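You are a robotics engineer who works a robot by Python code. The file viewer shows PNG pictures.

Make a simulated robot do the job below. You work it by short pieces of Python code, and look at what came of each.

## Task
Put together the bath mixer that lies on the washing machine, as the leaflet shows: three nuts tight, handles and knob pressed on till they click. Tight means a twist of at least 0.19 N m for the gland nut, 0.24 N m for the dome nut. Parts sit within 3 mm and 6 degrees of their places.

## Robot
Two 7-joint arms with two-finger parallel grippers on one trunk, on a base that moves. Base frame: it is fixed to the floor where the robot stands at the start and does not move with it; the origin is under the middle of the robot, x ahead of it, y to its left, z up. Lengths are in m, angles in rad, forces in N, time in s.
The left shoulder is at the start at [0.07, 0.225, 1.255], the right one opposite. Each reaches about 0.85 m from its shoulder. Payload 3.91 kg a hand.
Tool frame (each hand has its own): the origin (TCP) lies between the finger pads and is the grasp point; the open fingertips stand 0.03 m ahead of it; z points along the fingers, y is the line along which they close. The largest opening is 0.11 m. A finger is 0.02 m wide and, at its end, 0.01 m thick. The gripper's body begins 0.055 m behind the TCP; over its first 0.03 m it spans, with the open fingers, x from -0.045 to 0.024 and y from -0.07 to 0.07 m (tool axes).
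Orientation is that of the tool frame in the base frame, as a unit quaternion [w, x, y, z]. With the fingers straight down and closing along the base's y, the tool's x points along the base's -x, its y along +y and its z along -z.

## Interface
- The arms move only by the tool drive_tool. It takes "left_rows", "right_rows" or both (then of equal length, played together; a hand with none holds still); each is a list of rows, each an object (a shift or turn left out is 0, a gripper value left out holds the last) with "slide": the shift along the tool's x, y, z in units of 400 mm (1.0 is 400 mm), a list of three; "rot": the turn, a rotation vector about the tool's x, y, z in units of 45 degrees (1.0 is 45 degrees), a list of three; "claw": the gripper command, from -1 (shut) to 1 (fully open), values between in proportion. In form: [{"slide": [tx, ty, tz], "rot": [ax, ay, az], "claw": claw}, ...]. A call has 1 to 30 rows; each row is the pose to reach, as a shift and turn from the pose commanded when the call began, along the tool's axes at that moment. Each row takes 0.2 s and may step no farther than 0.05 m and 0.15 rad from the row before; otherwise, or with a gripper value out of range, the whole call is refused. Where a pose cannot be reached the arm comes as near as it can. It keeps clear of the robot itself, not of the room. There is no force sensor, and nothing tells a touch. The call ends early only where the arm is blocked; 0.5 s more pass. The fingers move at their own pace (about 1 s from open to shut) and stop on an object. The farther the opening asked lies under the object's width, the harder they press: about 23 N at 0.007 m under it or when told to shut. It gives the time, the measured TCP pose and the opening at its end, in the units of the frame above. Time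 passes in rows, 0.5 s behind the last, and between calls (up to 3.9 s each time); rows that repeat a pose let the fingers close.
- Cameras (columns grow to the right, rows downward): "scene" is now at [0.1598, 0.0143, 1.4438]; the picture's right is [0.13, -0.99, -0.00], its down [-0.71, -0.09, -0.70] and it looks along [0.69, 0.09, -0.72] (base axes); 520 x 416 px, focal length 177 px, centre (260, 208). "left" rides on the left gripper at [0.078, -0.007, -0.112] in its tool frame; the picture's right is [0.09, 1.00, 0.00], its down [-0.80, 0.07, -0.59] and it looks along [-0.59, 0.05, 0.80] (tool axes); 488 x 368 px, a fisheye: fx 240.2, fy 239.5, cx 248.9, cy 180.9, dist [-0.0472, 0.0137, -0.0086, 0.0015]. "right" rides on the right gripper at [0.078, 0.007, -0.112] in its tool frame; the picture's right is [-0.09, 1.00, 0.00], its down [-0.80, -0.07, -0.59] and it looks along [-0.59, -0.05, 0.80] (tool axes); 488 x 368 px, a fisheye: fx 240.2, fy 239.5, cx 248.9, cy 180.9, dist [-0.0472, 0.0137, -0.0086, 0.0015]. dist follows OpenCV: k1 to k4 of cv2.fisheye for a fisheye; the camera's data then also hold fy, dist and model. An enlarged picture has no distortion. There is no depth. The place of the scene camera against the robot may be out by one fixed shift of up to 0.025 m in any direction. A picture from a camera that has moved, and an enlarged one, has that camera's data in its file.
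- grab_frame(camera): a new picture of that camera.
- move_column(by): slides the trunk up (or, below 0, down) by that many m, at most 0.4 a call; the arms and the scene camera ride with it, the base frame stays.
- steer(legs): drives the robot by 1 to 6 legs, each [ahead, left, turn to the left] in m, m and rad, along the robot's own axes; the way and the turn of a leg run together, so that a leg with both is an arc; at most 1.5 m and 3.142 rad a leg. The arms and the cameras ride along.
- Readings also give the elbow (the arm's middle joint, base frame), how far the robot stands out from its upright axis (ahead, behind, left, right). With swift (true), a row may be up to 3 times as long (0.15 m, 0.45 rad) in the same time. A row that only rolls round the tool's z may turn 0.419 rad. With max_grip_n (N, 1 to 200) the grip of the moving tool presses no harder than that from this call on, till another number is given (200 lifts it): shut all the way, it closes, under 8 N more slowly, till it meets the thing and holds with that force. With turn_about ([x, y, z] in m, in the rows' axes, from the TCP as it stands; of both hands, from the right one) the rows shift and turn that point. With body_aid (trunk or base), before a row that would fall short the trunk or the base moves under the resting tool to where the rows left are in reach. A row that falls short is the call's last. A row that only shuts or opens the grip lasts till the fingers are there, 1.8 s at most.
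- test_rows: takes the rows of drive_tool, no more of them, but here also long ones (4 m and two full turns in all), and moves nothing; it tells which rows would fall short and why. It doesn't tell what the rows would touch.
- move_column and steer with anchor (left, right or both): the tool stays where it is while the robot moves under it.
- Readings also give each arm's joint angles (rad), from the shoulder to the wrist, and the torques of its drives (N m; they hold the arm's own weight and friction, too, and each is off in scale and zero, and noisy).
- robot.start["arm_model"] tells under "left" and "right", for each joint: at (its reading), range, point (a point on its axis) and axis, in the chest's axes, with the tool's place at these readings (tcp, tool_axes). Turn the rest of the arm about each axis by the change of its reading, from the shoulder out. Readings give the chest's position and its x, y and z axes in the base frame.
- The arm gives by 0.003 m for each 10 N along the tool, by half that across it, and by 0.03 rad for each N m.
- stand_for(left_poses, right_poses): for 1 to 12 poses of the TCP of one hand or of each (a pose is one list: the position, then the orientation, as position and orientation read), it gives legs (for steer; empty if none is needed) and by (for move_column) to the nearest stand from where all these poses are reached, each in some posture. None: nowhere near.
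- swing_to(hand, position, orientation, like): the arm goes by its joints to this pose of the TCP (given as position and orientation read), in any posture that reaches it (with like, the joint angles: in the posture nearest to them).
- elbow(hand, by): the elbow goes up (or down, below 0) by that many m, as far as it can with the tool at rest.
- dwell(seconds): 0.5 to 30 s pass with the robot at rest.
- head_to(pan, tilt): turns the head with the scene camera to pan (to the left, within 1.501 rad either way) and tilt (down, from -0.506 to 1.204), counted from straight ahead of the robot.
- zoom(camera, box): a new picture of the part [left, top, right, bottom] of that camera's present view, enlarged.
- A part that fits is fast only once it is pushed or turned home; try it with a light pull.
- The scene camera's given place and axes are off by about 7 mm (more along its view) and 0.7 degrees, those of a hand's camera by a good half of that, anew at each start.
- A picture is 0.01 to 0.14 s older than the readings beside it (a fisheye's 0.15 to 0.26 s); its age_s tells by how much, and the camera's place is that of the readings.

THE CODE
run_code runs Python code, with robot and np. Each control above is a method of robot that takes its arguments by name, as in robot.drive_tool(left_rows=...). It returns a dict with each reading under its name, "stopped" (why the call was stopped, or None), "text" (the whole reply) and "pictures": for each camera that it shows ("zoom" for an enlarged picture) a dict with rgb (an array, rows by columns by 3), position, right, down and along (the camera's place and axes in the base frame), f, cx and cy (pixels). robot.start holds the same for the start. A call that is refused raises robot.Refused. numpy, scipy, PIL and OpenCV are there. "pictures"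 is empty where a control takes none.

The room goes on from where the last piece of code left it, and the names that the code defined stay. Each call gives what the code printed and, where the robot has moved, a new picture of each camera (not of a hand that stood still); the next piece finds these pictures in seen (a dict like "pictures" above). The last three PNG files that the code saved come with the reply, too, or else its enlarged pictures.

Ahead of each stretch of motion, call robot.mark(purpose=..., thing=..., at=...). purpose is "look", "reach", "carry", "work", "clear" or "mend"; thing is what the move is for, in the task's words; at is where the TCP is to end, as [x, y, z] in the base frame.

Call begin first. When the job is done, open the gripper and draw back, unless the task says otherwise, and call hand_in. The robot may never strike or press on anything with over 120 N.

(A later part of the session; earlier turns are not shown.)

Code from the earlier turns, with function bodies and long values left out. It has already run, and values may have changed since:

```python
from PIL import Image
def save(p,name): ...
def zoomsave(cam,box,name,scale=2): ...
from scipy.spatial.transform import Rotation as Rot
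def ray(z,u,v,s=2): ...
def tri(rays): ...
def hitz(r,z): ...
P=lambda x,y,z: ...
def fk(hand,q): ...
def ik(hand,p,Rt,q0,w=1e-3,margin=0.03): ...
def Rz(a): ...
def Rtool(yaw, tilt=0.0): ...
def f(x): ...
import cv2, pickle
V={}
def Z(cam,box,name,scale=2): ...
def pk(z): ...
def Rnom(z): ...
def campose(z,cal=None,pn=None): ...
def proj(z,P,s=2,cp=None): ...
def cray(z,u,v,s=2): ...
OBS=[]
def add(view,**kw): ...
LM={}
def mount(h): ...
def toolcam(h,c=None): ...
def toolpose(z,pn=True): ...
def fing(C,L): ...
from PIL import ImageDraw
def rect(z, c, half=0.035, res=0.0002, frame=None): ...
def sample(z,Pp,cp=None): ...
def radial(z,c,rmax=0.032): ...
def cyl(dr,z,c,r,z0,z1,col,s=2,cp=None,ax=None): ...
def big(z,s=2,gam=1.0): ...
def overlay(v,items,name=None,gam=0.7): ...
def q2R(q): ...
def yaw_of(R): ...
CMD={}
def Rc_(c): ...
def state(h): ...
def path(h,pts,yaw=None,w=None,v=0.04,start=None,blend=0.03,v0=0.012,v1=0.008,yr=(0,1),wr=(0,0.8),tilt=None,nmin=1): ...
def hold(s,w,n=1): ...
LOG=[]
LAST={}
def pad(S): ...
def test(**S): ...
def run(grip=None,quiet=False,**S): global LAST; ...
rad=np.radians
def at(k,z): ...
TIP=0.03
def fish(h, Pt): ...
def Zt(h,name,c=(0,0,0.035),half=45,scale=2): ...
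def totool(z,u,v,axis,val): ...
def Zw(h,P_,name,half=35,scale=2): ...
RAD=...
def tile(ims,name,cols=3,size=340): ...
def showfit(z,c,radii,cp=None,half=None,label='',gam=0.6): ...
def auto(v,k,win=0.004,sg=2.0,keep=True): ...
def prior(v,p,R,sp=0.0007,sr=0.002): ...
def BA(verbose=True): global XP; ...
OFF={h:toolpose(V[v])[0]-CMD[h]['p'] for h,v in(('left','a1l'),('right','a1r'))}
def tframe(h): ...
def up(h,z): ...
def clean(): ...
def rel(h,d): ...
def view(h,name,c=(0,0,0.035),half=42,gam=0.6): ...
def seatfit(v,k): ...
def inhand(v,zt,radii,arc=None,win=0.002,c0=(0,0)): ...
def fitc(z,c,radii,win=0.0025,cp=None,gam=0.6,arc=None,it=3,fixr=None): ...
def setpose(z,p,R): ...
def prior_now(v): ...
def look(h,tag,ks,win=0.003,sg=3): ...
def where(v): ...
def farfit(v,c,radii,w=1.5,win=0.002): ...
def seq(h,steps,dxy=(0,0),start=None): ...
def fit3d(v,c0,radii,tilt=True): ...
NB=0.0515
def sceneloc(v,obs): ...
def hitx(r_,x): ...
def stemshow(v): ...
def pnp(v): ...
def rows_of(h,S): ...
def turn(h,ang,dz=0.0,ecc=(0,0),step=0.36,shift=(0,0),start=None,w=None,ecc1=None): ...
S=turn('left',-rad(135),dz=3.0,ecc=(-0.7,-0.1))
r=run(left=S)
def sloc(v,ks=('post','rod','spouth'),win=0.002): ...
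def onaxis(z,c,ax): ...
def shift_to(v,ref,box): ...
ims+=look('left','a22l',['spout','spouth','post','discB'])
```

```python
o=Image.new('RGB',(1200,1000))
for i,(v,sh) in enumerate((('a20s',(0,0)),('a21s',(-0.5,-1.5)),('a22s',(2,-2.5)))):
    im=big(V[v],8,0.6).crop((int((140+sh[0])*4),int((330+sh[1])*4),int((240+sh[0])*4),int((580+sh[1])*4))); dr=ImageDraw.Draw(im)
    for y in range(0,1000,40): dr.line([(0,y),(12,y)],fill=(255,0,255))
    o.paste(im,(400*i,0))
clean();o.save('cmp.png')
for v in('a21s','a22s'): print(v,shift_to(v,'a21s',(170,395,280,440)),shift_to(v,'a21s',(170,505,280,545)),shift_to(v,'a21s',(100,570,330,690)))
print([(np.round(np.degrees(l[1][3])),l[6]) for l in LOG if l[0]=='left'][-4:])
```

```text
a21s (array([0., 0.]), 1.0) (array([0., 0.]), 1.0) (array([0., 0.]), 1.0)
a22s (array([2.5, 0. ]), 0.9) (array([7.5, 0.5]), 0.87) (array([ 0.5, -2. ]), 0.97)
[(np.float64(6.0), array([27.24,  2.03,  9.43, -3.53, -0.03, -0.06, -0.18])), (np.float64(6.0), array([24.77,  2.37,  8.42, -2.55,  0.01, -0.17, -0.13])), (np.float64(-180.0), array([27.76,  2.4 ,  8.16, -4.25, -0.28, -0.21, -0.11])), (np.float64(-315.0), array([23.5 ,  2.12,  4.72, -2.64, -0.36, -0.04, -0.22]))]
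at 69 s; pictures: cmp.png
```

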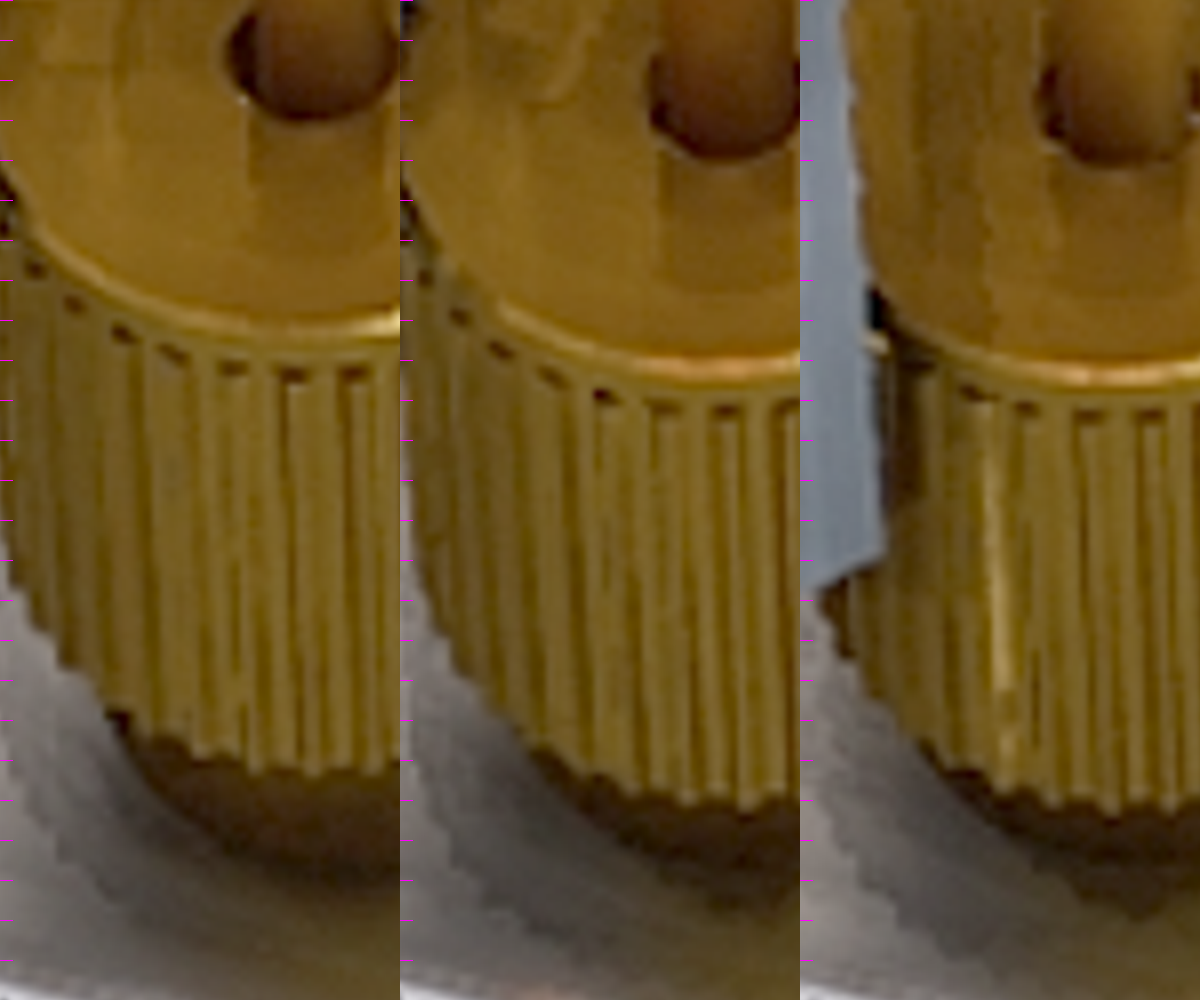

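```python
def regrip(h,xy,z,yaw,wopen,grip):
    s=hold(state(h),wopen); s1=s[-1]
    S=s+turn(h,yaw-s1[3],dz=(s1[2]-z)*1e3,shift=(np.array(xy)-s1[:2])*1e3,start=s1,step=0.40); S+=hold(S[-1],0.0)
    return run(grip=grip,**{h:S})
AXH=LM['hot'][:2]-np.array([-0.0020,-0.0007])
robot.mark(purpose='work',thing='screw on the hot gland nut',at=[0.7092,0.2046,0.964])
r=regrip('left',AXH,0.964,rad(12),0.052,12)
prior_now(view('left','a23l',(0,0,0.02),66)['name']);ims=[];inhand('a23l',-0.008,[0.0199]);Zw('scene',LM['post']-[0,0,0.02],'a23s',36,1)
r=run(left=turn('left',-rad(327),dz=2.6,step=0.38))
prior_now(view('left','a24l',(0,0,0.02),66)['name']);inhand('a24l',-0.008,[0.0199]);Zw('scene',LM['post']-[0,0,0.02],'a24s',36,1)
for v in('a23s','a24s'): print(v,shift_to(v,'a22s',(170,395,280,440)),shift_to(v,'a22s',(170,505,280,545)),shift_to(v,'a22s',(100,570,330,690)))
clean();tile([big(V[v],2,0.6) for v in('a23l','a24l')],'cmp',2,600);big(V['a24s']).save('a24s.png')
```

```text
left t 73.9 n 18 cmd [0.7112 0.2053 0.964 ] yaw 12.0 dp [-2.4 -0.9  1.4] dr [ 1.4  6.2 -5.1] w 0.0397 
   q [1.763, 0.353, -1.927, 1.471, -1.302, 0.208, 2.721] tau [26.72, 2.01, 10.17, -1.68, 0.1, -0.21, -0.16] chest z 1.2531
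in hand [ 0.5937 -0.0739 -8.    ] [39.6638] 0.07
left t 77.7 n 17 cmd [0.7112 0.2053 0.9614] yaw -315.0 dp [-5.  -1.3  2.2] dr [-5.2  2.2 -1.4] w 0.0396 
   q [2.023, 0.215, -2.342, 1.56, -0.902, 0.449, -2.773] tau [24.59, 2.68, 5.76, -2.99, -0.27, -0.02, -0.19] chest z 1.2557
in hand [ 0.8446 -0.0971 -8.    ] [39.5729] 0.06
a23s (array([-1.5,  0. ]), 0.95) (array([-2.5,  0.5]), 0.95) (array([-1.5,  1.5]), 0.95)
a24s (array([-2.5,  5.5]), 0.93) (array([-3. ,  3.5]), 0.88) (array([0. , 1.5]), 0.96)
at 78 s; pictures: scene, cmp.png, a24s.png
```

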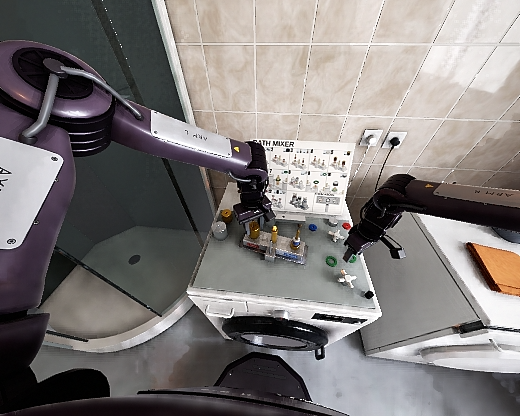

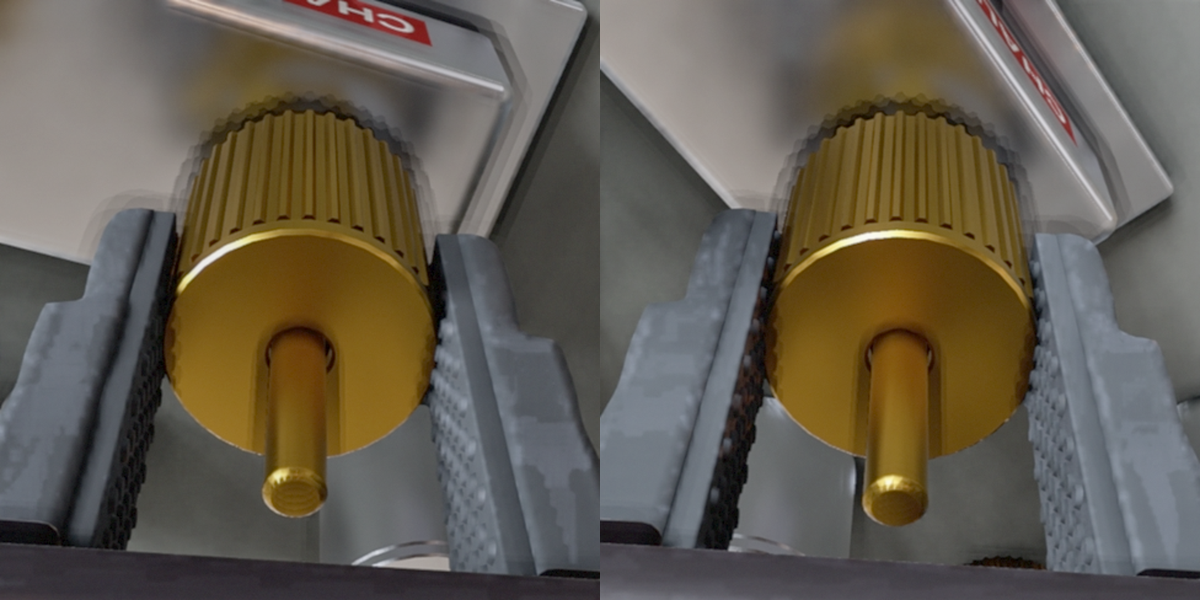

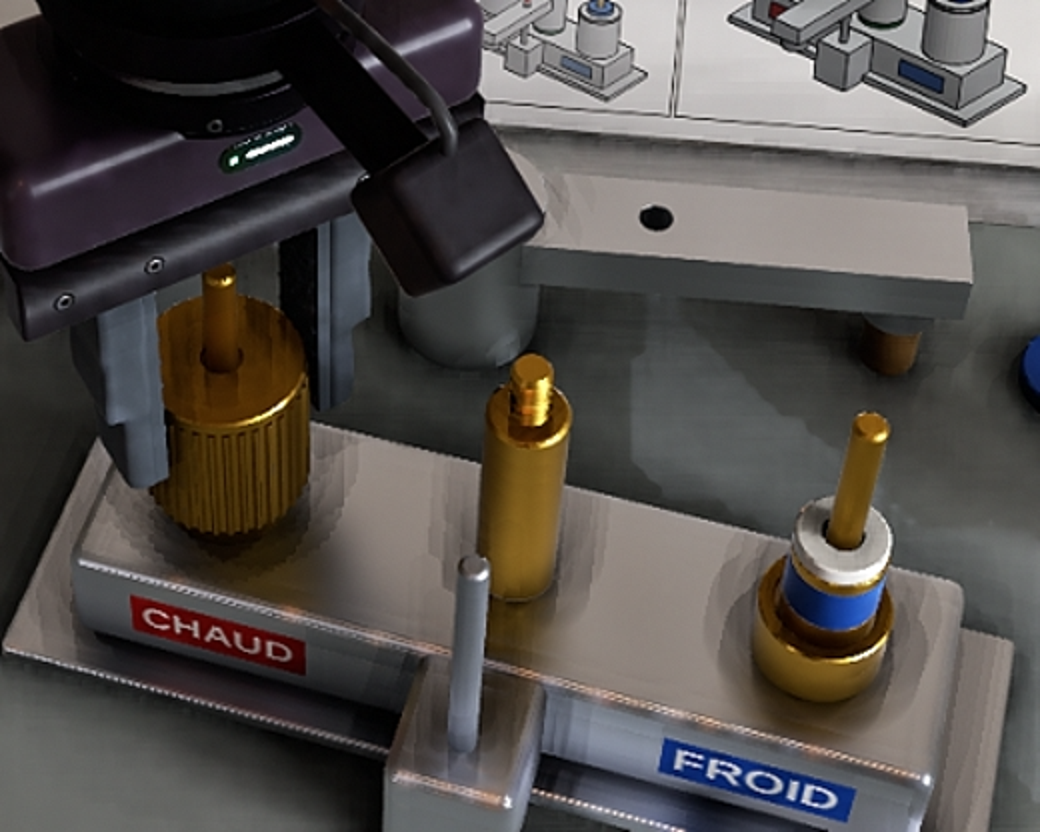

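```python
def ribphase(v,zt=-0.008,r=0.0208,c0=None):
    z=V[v];cp=tframe(z['cam']); c,rr,e=fitc(z,[0,0,zt],[r-0.0009],cp=cp,win=0.003)
    a=np.radians(np.linspace(140,220,400)); dz=np.linspace(0.004,0.015,12)
    Pp=np.stack([np.tile(c[0]+r*np.cos(a),(12,1)),np.tile(c[1]+r*np.sin(a),(12,1)),np.tile((zt-dz)[:,None],(1,400))],-1)
    g=sample(z,Pp,cp).mean((0,2)); g=np.abs(np.gradient(g)); g=(g-g.mean())*np.hanning(400)
    return np.round(c[:2]*1e3,2),round(float(np.degrees(np.angle((g*np.exp(36j*a)).sum()))/36),2)
def cycle(h,ax,z,tag,ref,grip=8,dz=2.2,y0=12,y1=-315,box=((170,395,280,440),(170,505,280,545),(100,570,330,690)),wopen=0.052):
    regrip(h,ax,z,rad(y0),wopen,grip)
    Zt(h,tag+'a',(0,0,0.02),66,1)
    r=run(**{h:turn(h,rad(y1-y0),dz=dz,step=0.38)})
    Zt(h,tag+'b',(0,0,0.02),66,1); Zw('scene',LM['post']-[0,0,0.02],tag+'s',36,1)
    print('ribs',ribphase(tag+'a'),ribphase(tag+'b'),'scene',[shift_to(tag+'s',ref,b) for b in box])
    clean();tile([big(V[v],2,0.6) for v in(tag+'a',tag+'b')],'cmp',2,500);big(V[tag+'s']).save('s.png')
print([ribphase(v) for v in('a20l','a21l','a22l','a23l','a24l')])
cycle('left',AXH+[0.0003,0],0.9625,'a25','a24s')
```

```text
[(array([-0.52, -0.03]), -1.99), (array([-1.15, -0.12]), -1.28), (array([-1.26, -0.07]), -1.84), (array([ 0.62, -0.07]), -0.13), (array([ 0.84, -0.1 ]), -4.45)]
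left t 83.6 n 18 cmd [0.7115 0.2053 0.9625] yaw 12.0 dp [-2.7 -0.9  1.3] dr [-2.  -0.2 -1.2] w 0.0395 
   q [1.751, 0.358, -1.918, 1.471, -1.3, 0.194, 2.719] tau [25.18, 1.26, 9.13, -1.84, -0.03, -0.08, -0.16] chest z 1.2555
left t 87.3 n 17 cmd [0.7115 0.2053 0.9603] yaw -315.0 dp [-1.5  0.2  2.1] dr [-1.1 -2.6 -3.2] w 0.039 
   q [2.018, 0.218, -2.335, 1.56, -0.908, 0.436, -2.779] tau [23.77, 1.39, 6.37, -2.18, -0.13, 0.35, -0.25] chest z 1.2557
ribs (array([-0.31, -0.11]), -2.55) (array([-0.29, -0.14]), 0.04) scene [(array([-1.5,  3.5]), 0.92), (array([5.5, 2.5]), 0.88), (array([-0.5, -0.5]), 0.96)]
at 87 s; pictures: scene, cmp.png, s.png
```

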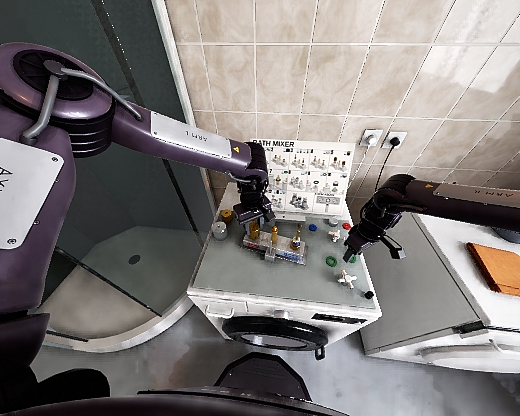

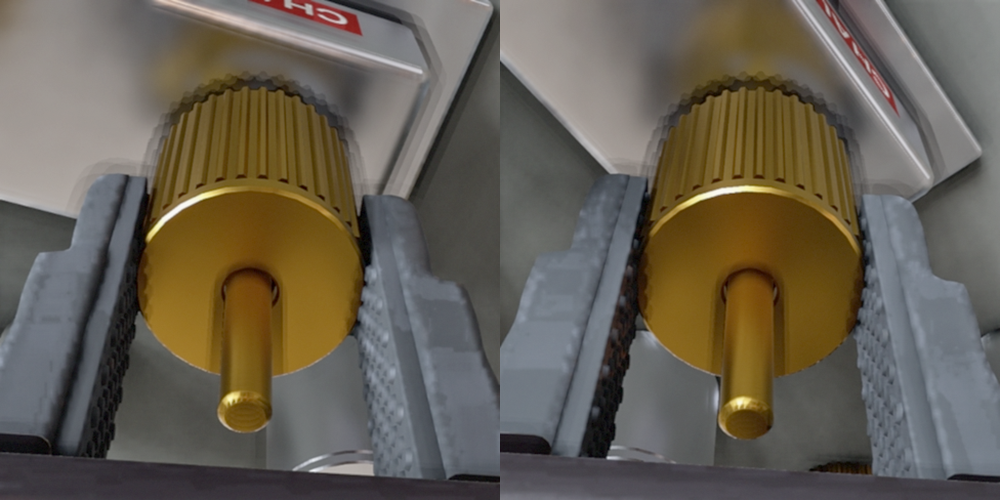

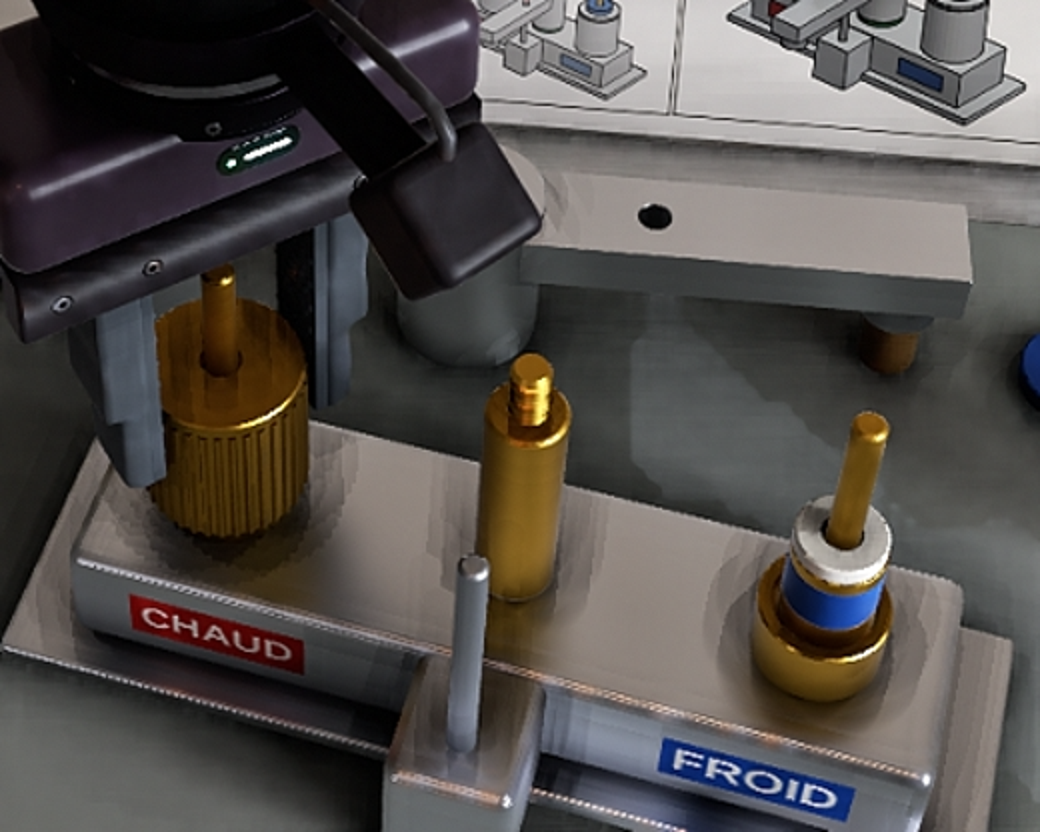

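```python
cycle('left',AXH+[0.0002,0],0.961,'a26','a25s',dz=2.0)
```

```text
left t 92.8 n 18 cmd [0.7114 0.2053 0.961 ] yaw 12.0 dp [-1.6  0.3  1.4] dr [-0.6  6.  -1.2] w 0.0405 
   q [1.745, 0.36, -1.915, 1.468, -1.306, 0.192, 2.716] tau [27.07, 2.32, 9.4, -1.75, -0.29, -0.22, -0.12] chest z 1.2538
left t 96.6 n 17 cmd [0.7114 0.2053 0.959 ] yaw -315.0 dp [-2.1  0.1  0.9] dr [ 0.  0. -4.] w 0.04 
   q [2.011, 0.22, -2.334, 1.557, -0.909, 0.433, -2.782] tau [23.96, 1.49, 6.61, -1.99, -0.04, 0.33, -0.24] chest z 1.2576
ribs (array([ 0.12, -0.1 ]), 1.46) (array([-0.92, -0.08]), -4.91) scene [(array([1., 4.]), 0.93), (array([-5.,  2.]), 0.87), (array([1., 0.]), 0.99)]
at 97 s; pictures: scene, cmp.png, s.png
```

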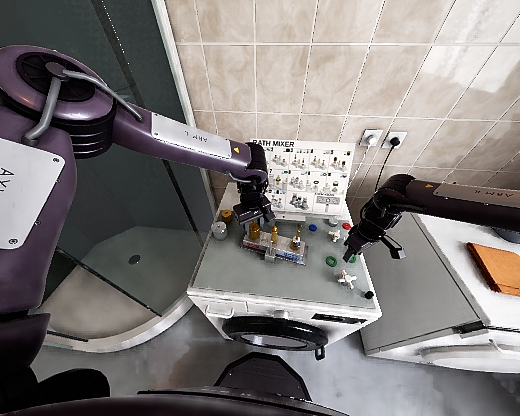

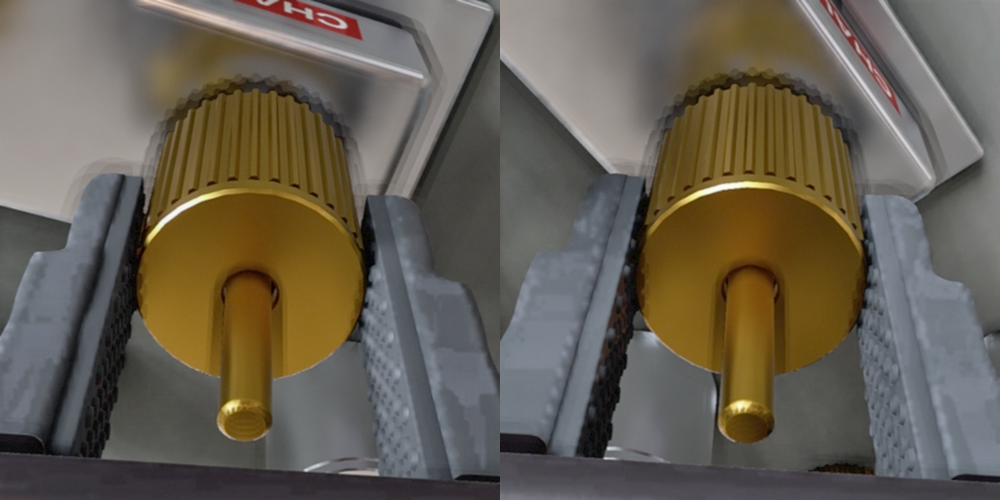

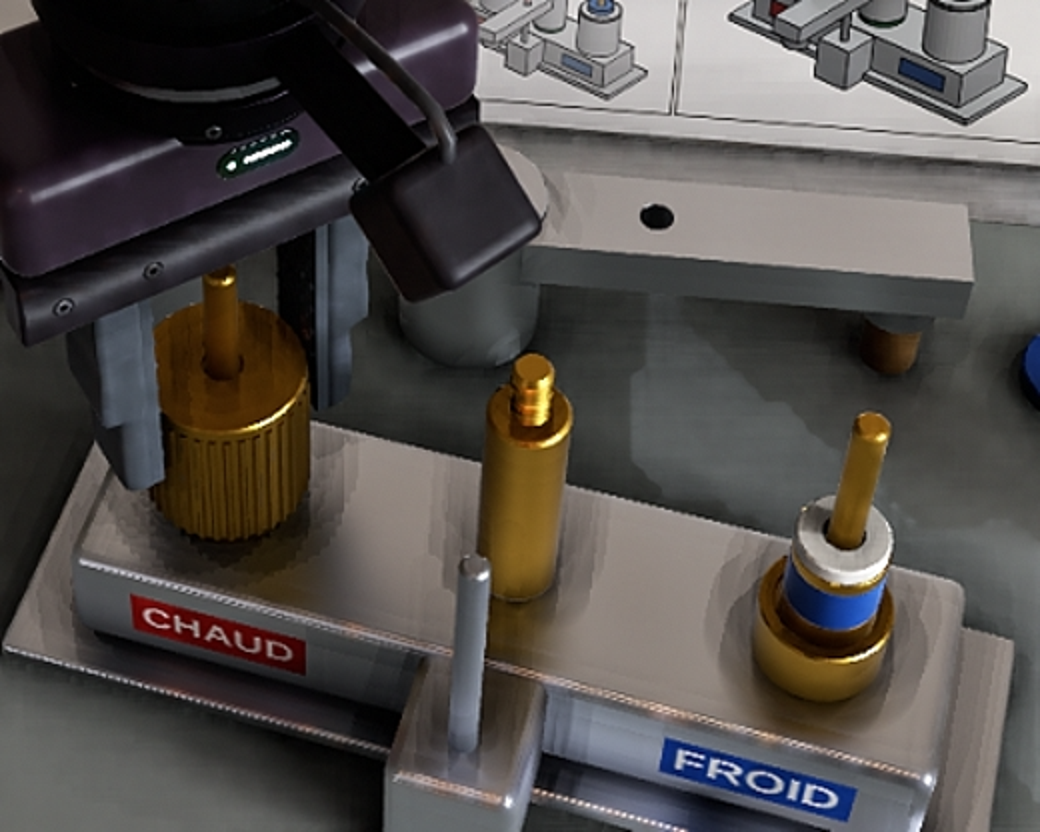

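```python
regrip('left',AXH+[0.0002,0],0.9597,rad(12),0.052,8)
Zt('left','a27a',(0,0,0.02),66,1); print(ribphase('a27a'))
for i in range(3):
    r=run(left=turn('left',-rad(109),dz=0.6,step=0.38))
    Zt('left','a27b',(0,0,0.02),66,1); print(ribphase('a27b'))
    if r['left_joint torques'][6]<-0.34: break
Zw('scene',LM['post']-[0,0,0.02],'a27s',36,1)
print([shift_to('a27s','a26s',b) for b in((170,400,280,445),(170,510,280,550),(100,570,330,690))])
clean();tile([big(V[v],2,0.6) for v in('a27a','a27b')],'cmp',2,500);big(V['a27s']).save('s.png')
```

```text
left t 102.1 n 18 cmd [0.7114 0.2053 0.9597] yaw 12.0 dp [-2.9 -1.1  0.5] dr [-0.2  2.   0.8] w 0.0407 
   q [1.745, 0.36, -1.915, 1.473, -1.302, 0.188, 2.723] tau [26.54, 1.35, 9.73, -2.01, -0.09, -0.09, -0.21] chest z 1.2533
(array([ 0.8 , -0.08]), -3.45)
left t 104.1 n 7 cmd [0.7114 0.2053 0.9591] yaw -97.0 dp [-3.2 -1.8  0.5] dr [ 1.5  1.3 -6.6] w 0.0389 
   q [1.941, 0.269, -2.215, 1.532, -1.042, 0.37, 0.951] tau [25.7, 1.12, 8.09, -1.86, -0.01, 0.28, -0.23] chest z 1.2551
(array([-0.17, -0.08]), 1.95)
left t 106.1 n 7 cmd [0.7114 0.2053 0.9585] yaw -206.0 dp [-3.3 -1.9  0.6] dr [ 2.4  1.5 -4.2] w 0.0389 
   q [1.937, 0.267, -2.218, 1.531, -1.038, 0.368, -0.948] tau [22.99, 1.64, 7.97, -1.71, -0.02, 0.4, -0.21] chest z 1.2552
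(array([-0.29, -0.17]), -0.21)
left t 107.8 n 7 cmd [0.7114 0.2053 0.9579] yaw -315.0 dp [-3.7 -1.3  1.2] dr [ 0.8 -1.8  0.5] w 0.0399 
   q [2.014, 0.218, -2.334, 1.56, -0.913, 0.433, -2.773] tau [25.84, 2.91, 6.93, -2.93, -0.14, 0.11, -0.31] chest z 1.2539
(array([ 1.19, -0.08]), -3.89)
[(array([0. , 3.5]), 0.96), (array([1., 4.]), 0.77), (array([0., 2.]), 0.97)]
at 108 s; pictures: scene, cmp.png, s.png
```

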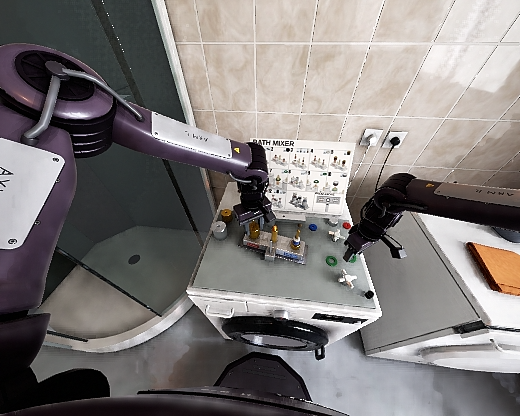

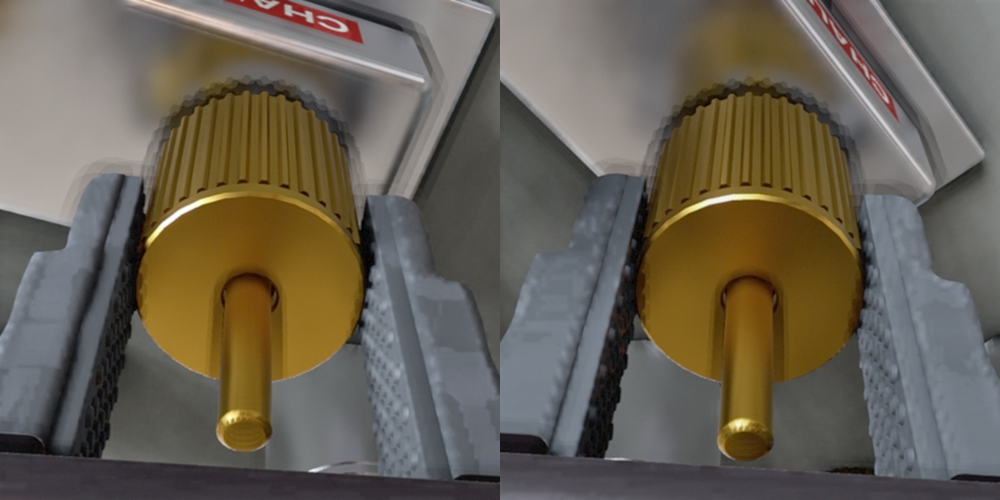

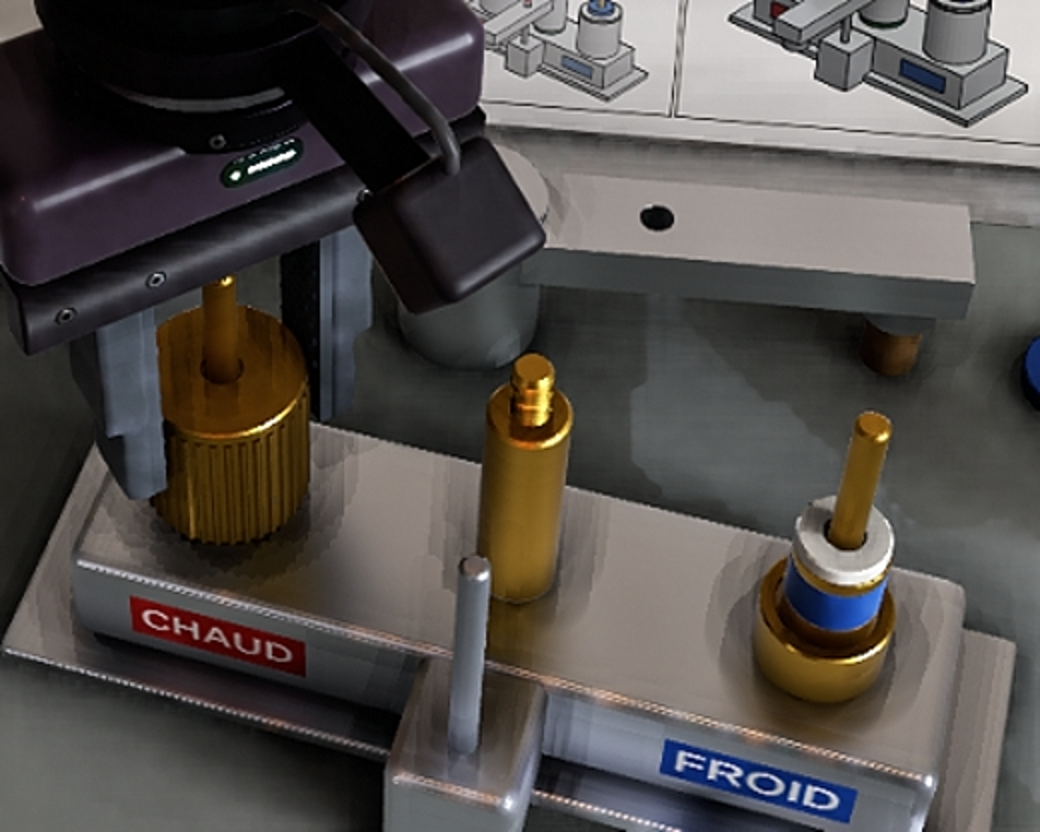

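```python
robot.mark(purpose='work',thing='tighten the hot gland nut',at=[0.7092,0.2046,0.959])
s=hold(state('left'),0.0,2)
r=run(left=s+turn('left',-rad(11),step=0.08,start=s[-1],ecc=(0.8,0)),grip=15)
Zt('left','a28',(0,0,0.02),66,1); print(ribphase('a28'),r["left joints allow a turn about the tool's z of"])
Zw('scene',LM['post']-[0,0,0.02],'a28s',36,1)
print([shift_to('a28s','a27s',b) for b in((170,400,280,445),(170,510,280,550),(100,570,330,690),(650,720,880,800))])
print('free-air torque of joint 7:',[l[6][6] for l in LOG if l[0]=='left'][:14])
clean();tile([big(V[v],2,0.6) for v in('a27b','a28')],'cmp',2,500);big(V['a28s']).save('s.png')
```

```text
left t 109.4 n 6 cmd [0.7113 0.2054 0.9579] yaw -326.0 dp [-3.1 -0.9  1.3] dr [-1.9 -0.6  5.2] w 0.0401 
   q [2.035, 0.202, -2.367, 1.567, -0.873, 0.452, -2.939] tau [25.44, 2.08, 5.83, -2.49, -0.45, 0.31, -0.41] chest z 1.254
(array([ 0.18, -0.04]), -4.93) [0.175, -6.283]
[(array([-2.,  0.]), 0.97), (array([-3.5, -0.5]), 0.7), (array([-0.5, -0.5]), 0.98), (array([-0.5,  0. ]), 0.99)]
free-air torque of joint 7: [np.float64(-0.19), np.float64(-0.18), np.float64(-0.17), np.float64(-0.21), np.float64(-0.16), np.float64(-0.19), np.float64(-0.13), np.float64(-0.21), np.float64(-0.14), np.float64(-0.19), np.float64(-0.16), np.float64(-0.12), np.float64(-0.18), np.float64(-0.13)]
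at 109 s; pictures: scene, left, cmp.png, s.png
```

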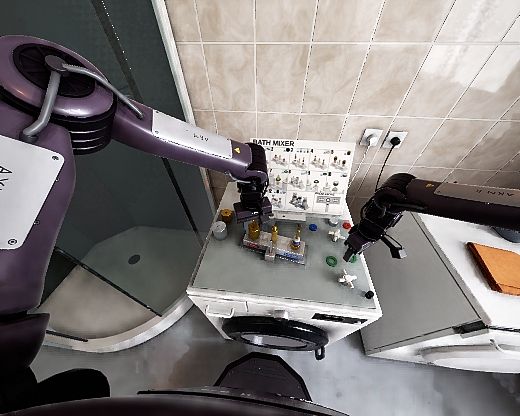

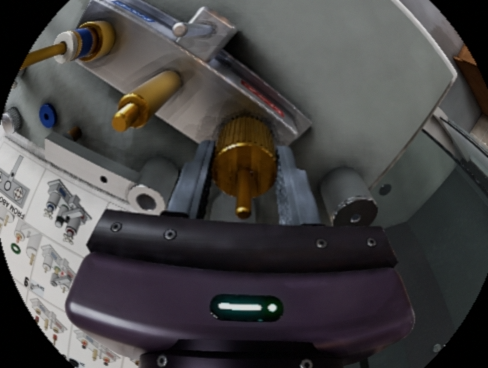

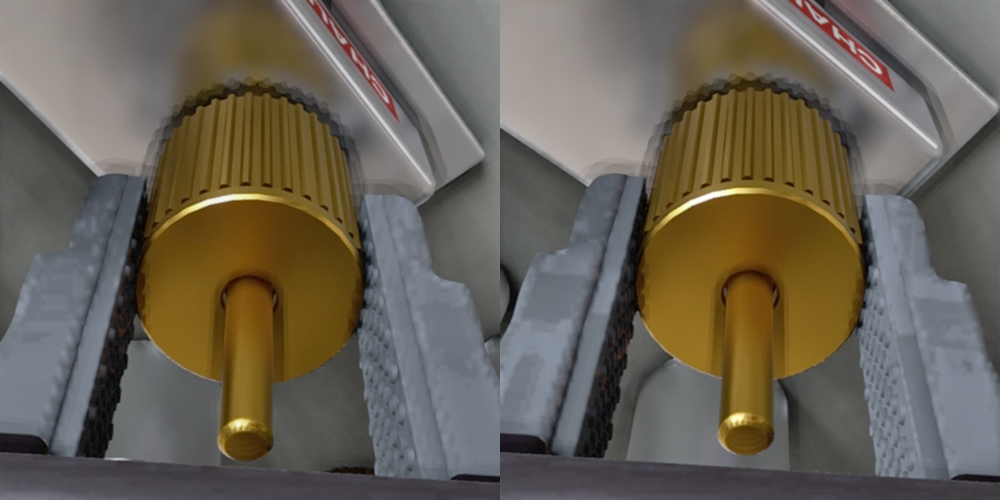

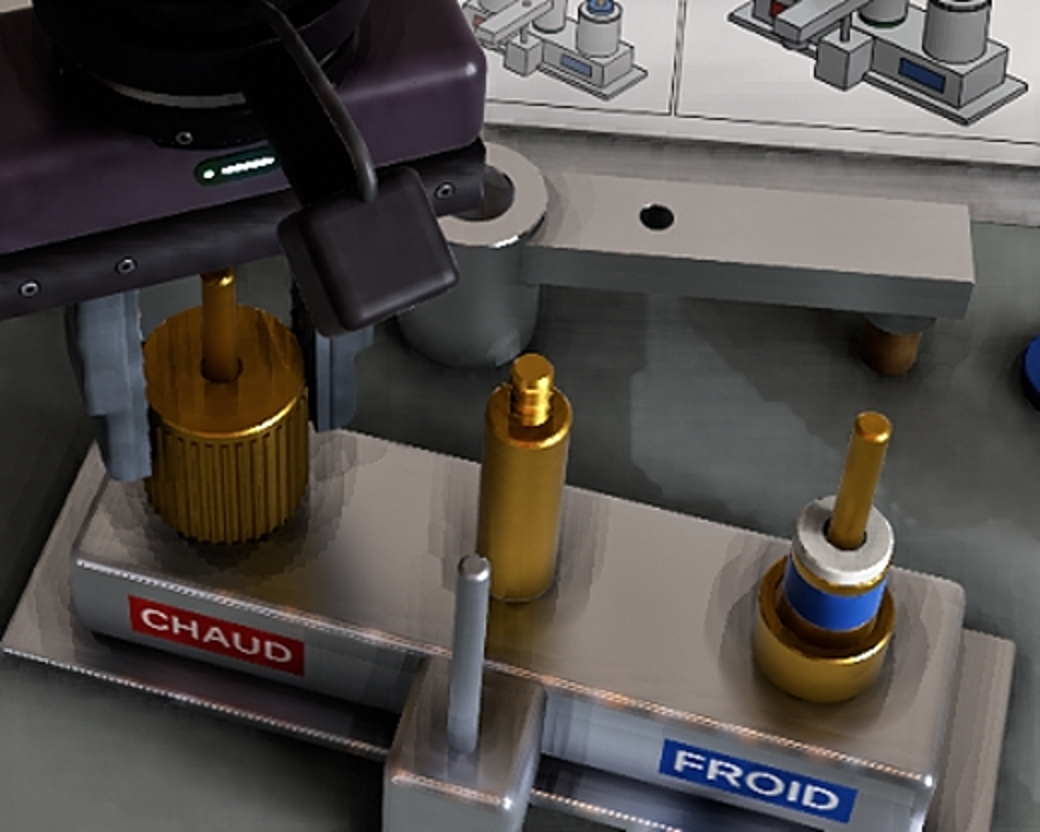

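```python
s=hold(state('left'),0.0,2)
r=run(left=s+turn('left',-rad(5),step=0.06,start=s[-1]),grip=22)
Zt('left','a29',(0,0,0.02),66,1); print(ribphase('a29'),r["left joints allow a turn about the tool's z of"])
Zw('scene',LM['post']-[0,0,0.02],'a29s',36,1)
print([shift_to('a29s','a28s',b) for b in((170,400,280,445),(180,460,270,520),(100,570,330,690),(650,720,880,800))])
clean();tile([big(V[v],2,0.6) for v in('a28','a29')],'cmp',2,500)
```

```text
left t 110.7 n 5 cmd [0.7113 0.2054 0.9579] yaw -331.0 dp [-3.1 -0.9  1.3] dr [0.  0.  7.6] w 0.0399 
   q [2.061, 0.178, -2.41, 1.576, -0.82, 0.473, -2.995] tau [24.94, 3.23, 6.23, -2.61, -0.29, 0.29, -0.49] chest z 1.2543
(array([ 0.21, -0.08]), -4.62) [0.0, -6.283]
[(array([0., 0.]), 0.95), (array([ 8. , 11.5]), 0.67), (array([-0.5,  0. ]), 0.99), (array([0., 0.]), 0.99)]
at 111 s; pictures: scene, left, cmp.png
```

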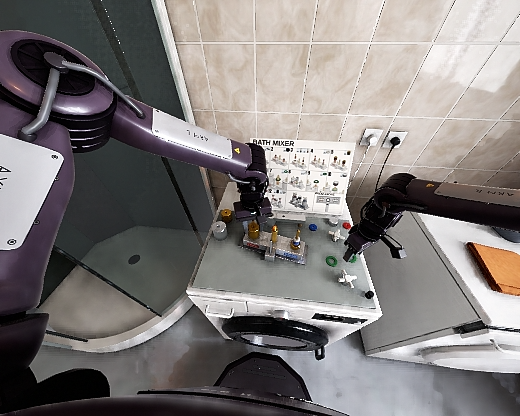

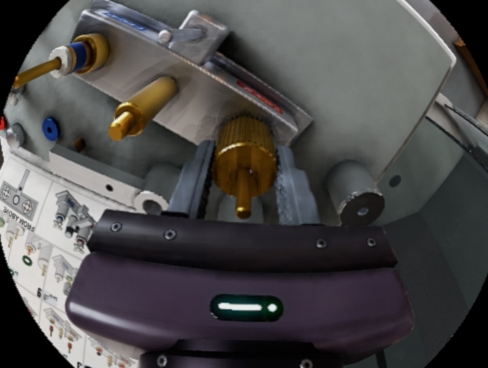

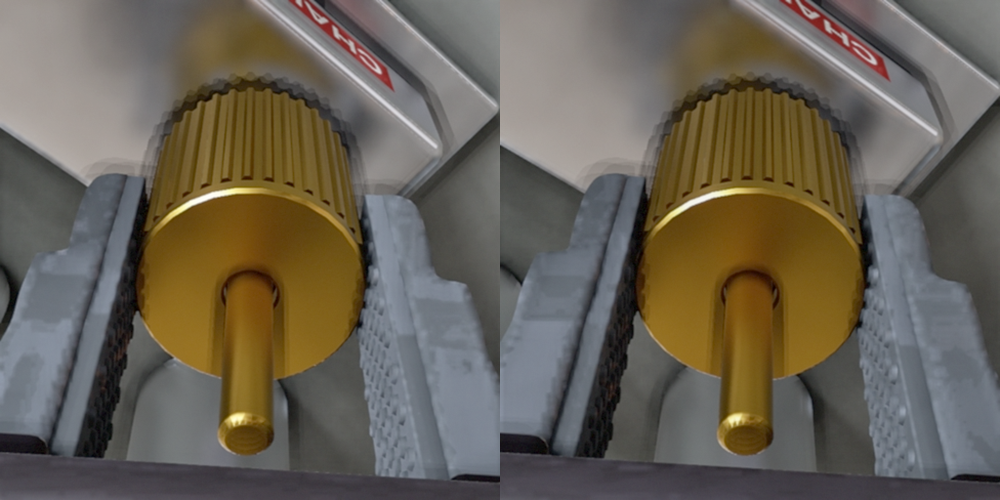

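```python
def path(h,pts,yaw=None,w=None,v=0.04,start=None,blend=0.03,v0=0.012,v1=0.008,yr=(0,1),wr=(0,0.8),tilt=None,nmin=1,rmax=0.145):
    s0=state(h) if start is None else np.array(start,float)
    P_=[s0[:3]]+[np.array(p,float) for p in pts]; D=[P_[0]]
    for i in range(1,len(P_)-1):
        a,b,c=P_[i-1],P_[i],P_[i+1]; la,lc=np.linalg.norm(a-b),np.linalg.norm(c-b)
        if la<1e-6 or lc<1e-6: continue
        A=b+(a-b)*min(blend,la*(1 if i==1 else .5))/la; C=b+(c-b)*min(blend,lc*(1 if i==len(P_)-2 else .5))/lc
        for t in np.linspace(0,1,12): D.append((1-t)**2*A+2*t*(1-t)*b+t*t*C)
    D.append(P_[-1]); D=np.array(D); sl=np.r_[0,np.cumsum(np.linalg.norm(np.diff(D,axis=0),axis=1))]; Ltot=sl[-1]
    y1=s0[3] if yaw is None else yaw; w1=s0[4] if w is None else w; t1=s0[5:8] if tilt is None else np.array(tilt,float)
    for n in range(nmin,200):
        st=np.array([min(v,v0*(1+1.2*i),v1*(1+1.2*(n-1-i))) for i in range(n)])
        if st.sum()<Ltot: continue
        fr=np.cumsum(st)/st.sum(); tt=np.arange(1,n+1)/n
        fy=np.clip((tt-yr[0])/(yr[1]-yr[0]),0,1); k=0.5 if rmax<0.2 else 0.25; fy=(1-k)*fy+k*fy*fy*(3-2*fy)
        if np.abs(np.diff(np.r_[0,fy])).max()*abs(y1-s0[3])>rmax: continue
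        break
    fw=np.clip((tt-wr[0])/max(wr[1]-wr[0],1e-6),0,1)
    pos=np.stack([np.interp(fr*Ltot,sl,D[:,k]) for k in range(3)],1) if Ltot>1e-9 else np.tile(P_[-1],(n,1))
    return [np.r_[pos[i],s0[3]+fy[i]*(y1-s0[3]),s0[4]+fw[i]*(w1-s0[4]),s0[5:8]+fy[i]*(t1-s0[5:8])] for i in range(n)]
def run(grip=None,quiet=False,swift=False,**S):
    global LAST
    S=pad(S); n=len(next(iter(S.values()))); assert n<=30,n
    kw={h+'_rows':rows_of(h,s) for h,s in S.items()}
    if grip is not None: kw['max_grip_n']=grip
    if swift: kw['swift']=True
    r=robot.drive_tool(**kw); LAST=r
    for h,s in S.items():
        e=s[-1]; CMD[h]=dict(p=e[:3].copy(),yaw=float(e[3]),w=float(e[4]),tilt=e[5:8].copy())
        R=q2R(r[h+'_orientation']); dp=np.array(r[h+'_position'])-e[:3]; dr=Rot.from_matrix(R@Rc_(CMD[h]).T).as_rotvec()
        LOG.append((h,e.copy(),np.array(r[h+'_position']),R,r[h+'_width'],np.array(r[h+'_joint angles']),np.array(r[h+'_joint torques'])))
        if not quiet: print(h,'t',r['time_s'],'n',n,'cmd',e[:3],'yaw',round(np.degrees(e[3]),1),'dp',np.round(dp*1e3,1),'dr',np.round(dr*1e3,1),'w',r[h+'_width'],'\n   q',r[h+'_joint angles'],'tau',r[h+'_joint torques'],'chest z',r['chest position'][2])
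    if r['stopped']: print('STOPPED',r['stopped'],r['text']); raise RuntimeError('stopped')
    return r
OFF['left']=np.array([-0.0021,-0.0007,0.0010])
robot.mark(purpose='clear',thing='hot gland nut',at=[float(a) for a in up('left',1.04)])
r=run(left=hold(state('left'),0.056))
S=path('left',[up('left',1.05),at('nutB',1.03)-OFF['left']*[1,1,0],at('nutB',LM['nutB'][2]+0.008+TIP)-OFF['left']],yaw=rad(0),yr=(0,0.93),blend=0.025,rmax=0.38)
print(np.array(S)[:,:4]); test(left=S)
robot.mark(purpose='reach',thing='second gland nut',at=[float(a) for a in S[-1][:3]])
r=run(left=S,swift=True)
clean();prior_now(view('left','a30l',(0,0,0.04),60)['name']);ims=[auto('a30l','nutB',sg=3)]+look('left','a30l',['shr1','shr2']);p,R=pnp('a30l');print((LM['nutB']-p)*1e3)
Zw('scene',LM['post']-[0,0,0.02],'a30s',36)
```

```text
left t 111.7 n 1 cmd [0.7113 0.2054 0.9579] yaw -331.0 dp [-3.5 -0.3  1. ] dr [ 1.4  2.4 -0.7] w 0.056 
   q [2.061, 0.175, -2.414, 1.573, -0.819, 0.476, -3.002] tau [25.23, 2.22, 6.65, -3.95, 0.05, -0.08, -0.19] chest z 1.2543
[[ 0.7113  0.2054  0.9639 -5.5185]
 [ 0.7113  0.2054  0.9772 -5.2353]
 [ 0.7113  0.2054  0.9973 -4.9307]
 [ 0.7113  0.2054  1.0174 -4.6077]
 [ 0.7123  0.2074  1.0373 -4.2695]
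 [ 0.7195  0.2218  1.0472 -3.9193]
 [ 0.7285  0.2397  1.0453 -3.5602]
 [ 0.7375  0.2575  1.0428 -3.1953]
 [ 0.7464  0.2753  1.0403 -2.8278]
 [ 0.7554  0.2931  1.0379 -2.4609]
 [ 0.7644  0.311   1.0354 -2.0975]
 [ 0.7733  0.3288  1.0329 -1.741 ]
 [ 0.7812  0.3445  1.0241 -1.3944]
 [ 0.7839  0.3499  1.0054 -1.0609]
 [ 0.7839  0.3499  0.9853 -0.7437]
 [ 0.7839  0.3499  0.9668 -0.4458]
 [ 0.7839  0.3499  0.9531 -0.1704]
 [ 0.7839  0.3499  0.9442  0.    ]
 [ 0.7839  0.3499  0.9402  0.    ]]
every row is in reach
left t 116.6 n 19 cmd [0.7839 0.3499 0.9402] yaw 0.0 dp [-2.3 -1.4 -0. ] dr [2. 2. 2.] w 0.056 
   q [1.695, 0.377, -2.059, 0.99, -1.253, 0.332, 2.04] tau [30.28, 0.65, 7.68, -2.52, -0.06, -0.15, -0.13] chest z 1.2572
a30l nutB d [-0.13 -0.68  0.  ] dia [ 9.68 40.08] err 0.1
a30l_shr1 shr1 d [ 0.01 -0.51  0.  ] dia [ 9.47 50.1 ] err 0.12
a30l_shr2 shr2 d [-0.88 -0.5   0.  ] dia [ 9.54 50.73] err 0.06
  pnp [-0.1 -0.5  0.3 -0.4  0.2  1.4] sd [0.27 0.28 0.36 1.71 1.72 1.32]
a30l tcp [0.7818 0.3495 0.9413] z axis [-0.0007  0.0013 -1.    ] yaw 0.14 off [-2.16 -0.32  1.09]
[  0.0602  -0.381  -38.0857]
at 117 s; pictures: scene, left, a30l.png, a30s.png
```

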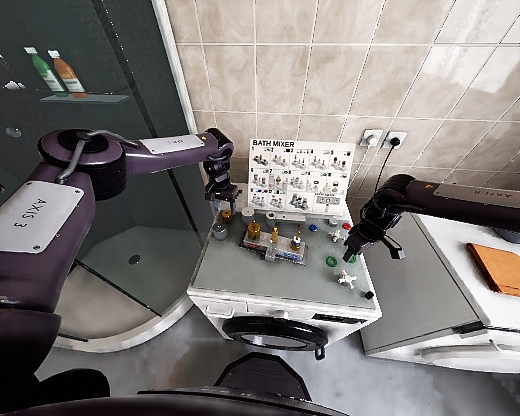

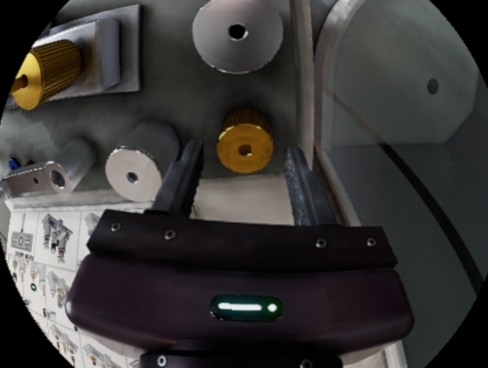

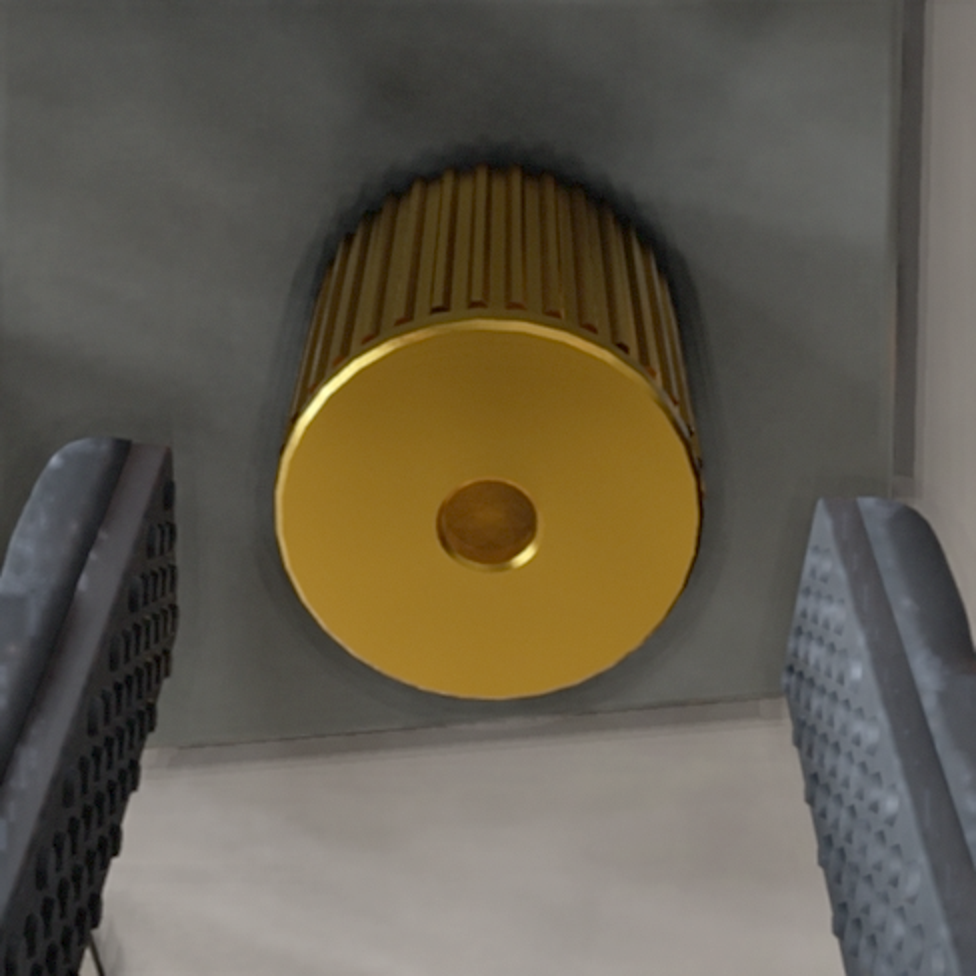

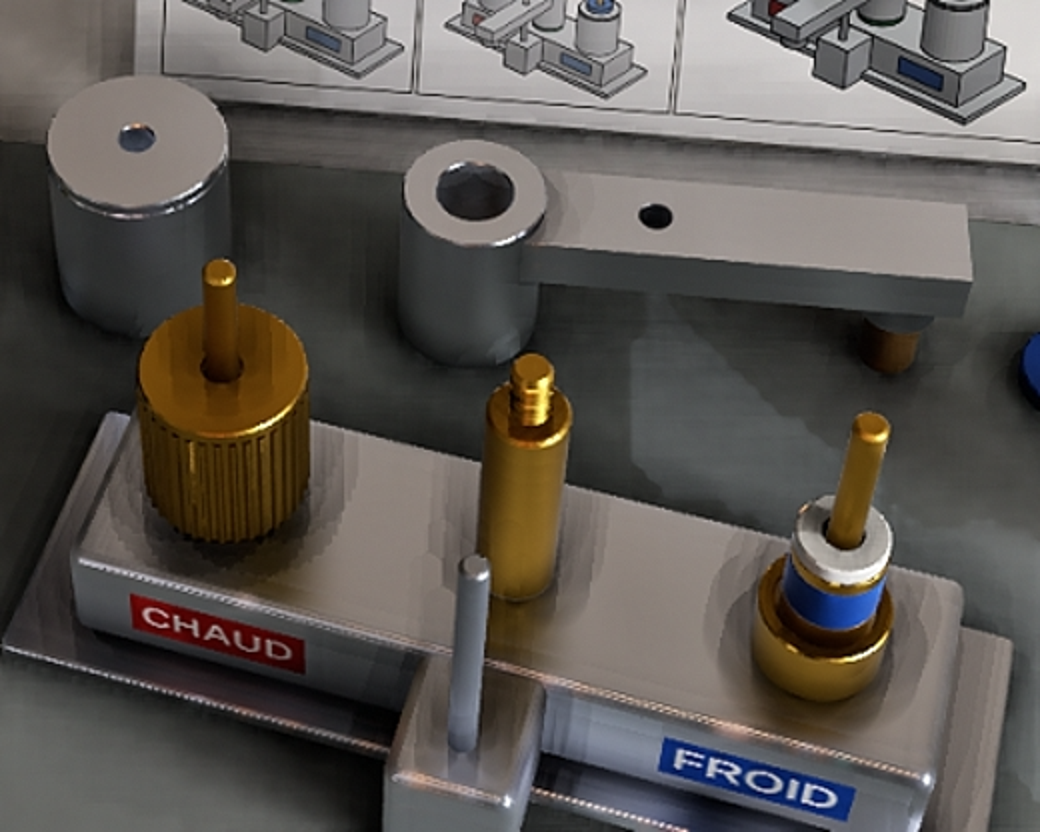

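```python
S=path('left',[rel('left',[0.06,-0.38,-30.1])],v0=0.007,v1=0.004); S+=hold(S[-1],0.0)
robot.mark(purpose='reach',thing='second gland nut',at=[float(a) for a in S[-1][:3]])
r=run(left=S,grip=12)
ims=[];prior_now(view('left','a31l',(0,0,0.02),62)['name']);inhand('a31l',-0.008,[0.0051,0.0199])
assert 0.038<r['left_width']<0.043
S=path('left',[up('left',1.06),at('cold',1.075)-OFF['left']*[1,1,0],at('cold',0.956+NB)-OFF['left']],yaw=rad(-3),blend=0.02,v=0.04)
print(np.array(S)[:,:3]); test(left=S); test(left=S+turn('left',-rad(325),start=S[-1],step=0.45))
robot.mark(purpose='carry',thing='gland nut to the cold valve',at=[float(a) for a in S[-1][:3]])
r=run(left=S)
clean();prior_now(view('left','a32l',(0,0,0.045),62)['name']);Zw('scene',LM['post']-[0,0,0.02],'a32s',36)
```

```text
left t 119.1 n 5 cmd [0.784  0.3495 0.9101] yaw 0.0 dp [-2.7 -0.7  0.3] dr [-6.  4.  0.] w 0.0391 
   q [1.63, 0.361, -2.061, 0.944, -1.208, 0.319, 2.028] tau [29.5, 1.26, 7.01, -2.82, -0.13, 0.0, -0.21] chest z 1.2572
in hand [ 0.5475 -0.1123 -8.    ] [10.0892 40.1246] 0.07
[[0.784  0.3495 0.9216]
 [0.784  0.3495 0.947 ]
 [0.784  0.3495 0.9854]
 [0.784  0.3495 1.0238]
 [0.7817 0.3401 1.0585]
 [0.7726 0.3032 1.0624]
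 [0.7635 0.266  1.0643]
 [0.7543 0.2288 1.0662]
 [0.7451 0.1915 1.068 ]
 [0.736  0.1543 1.0699]
 [0.7268 0.1171 1.0718]
 [0.7177 0.0798 1.0737]
 [0.7116 0.0552 1.0572]
 [0.7116 0.0551 1.0311]
 [0.7116 0.0551 1.0142]
 [0.7116 0.0551 1.0065]]
every row is in reach
every row is in reach
left t 123.5 n 16 cmd [0.7116 0.0551 1.0065] yaw -3.0 dp [-3.7  0.5  0.4] dr [-1.9  2.1  0.4] w 0.039 
   q [1.911, -0.065, -1.991, 1.311, -1.222, 0.438, 2.731] tau [26.5, 4.42, 9.15, -3.36, -0.02, -0.12, -0.13] chest z 1.2543
at 123 s; pictures: scene, left, a32l.png, a32s.png
```

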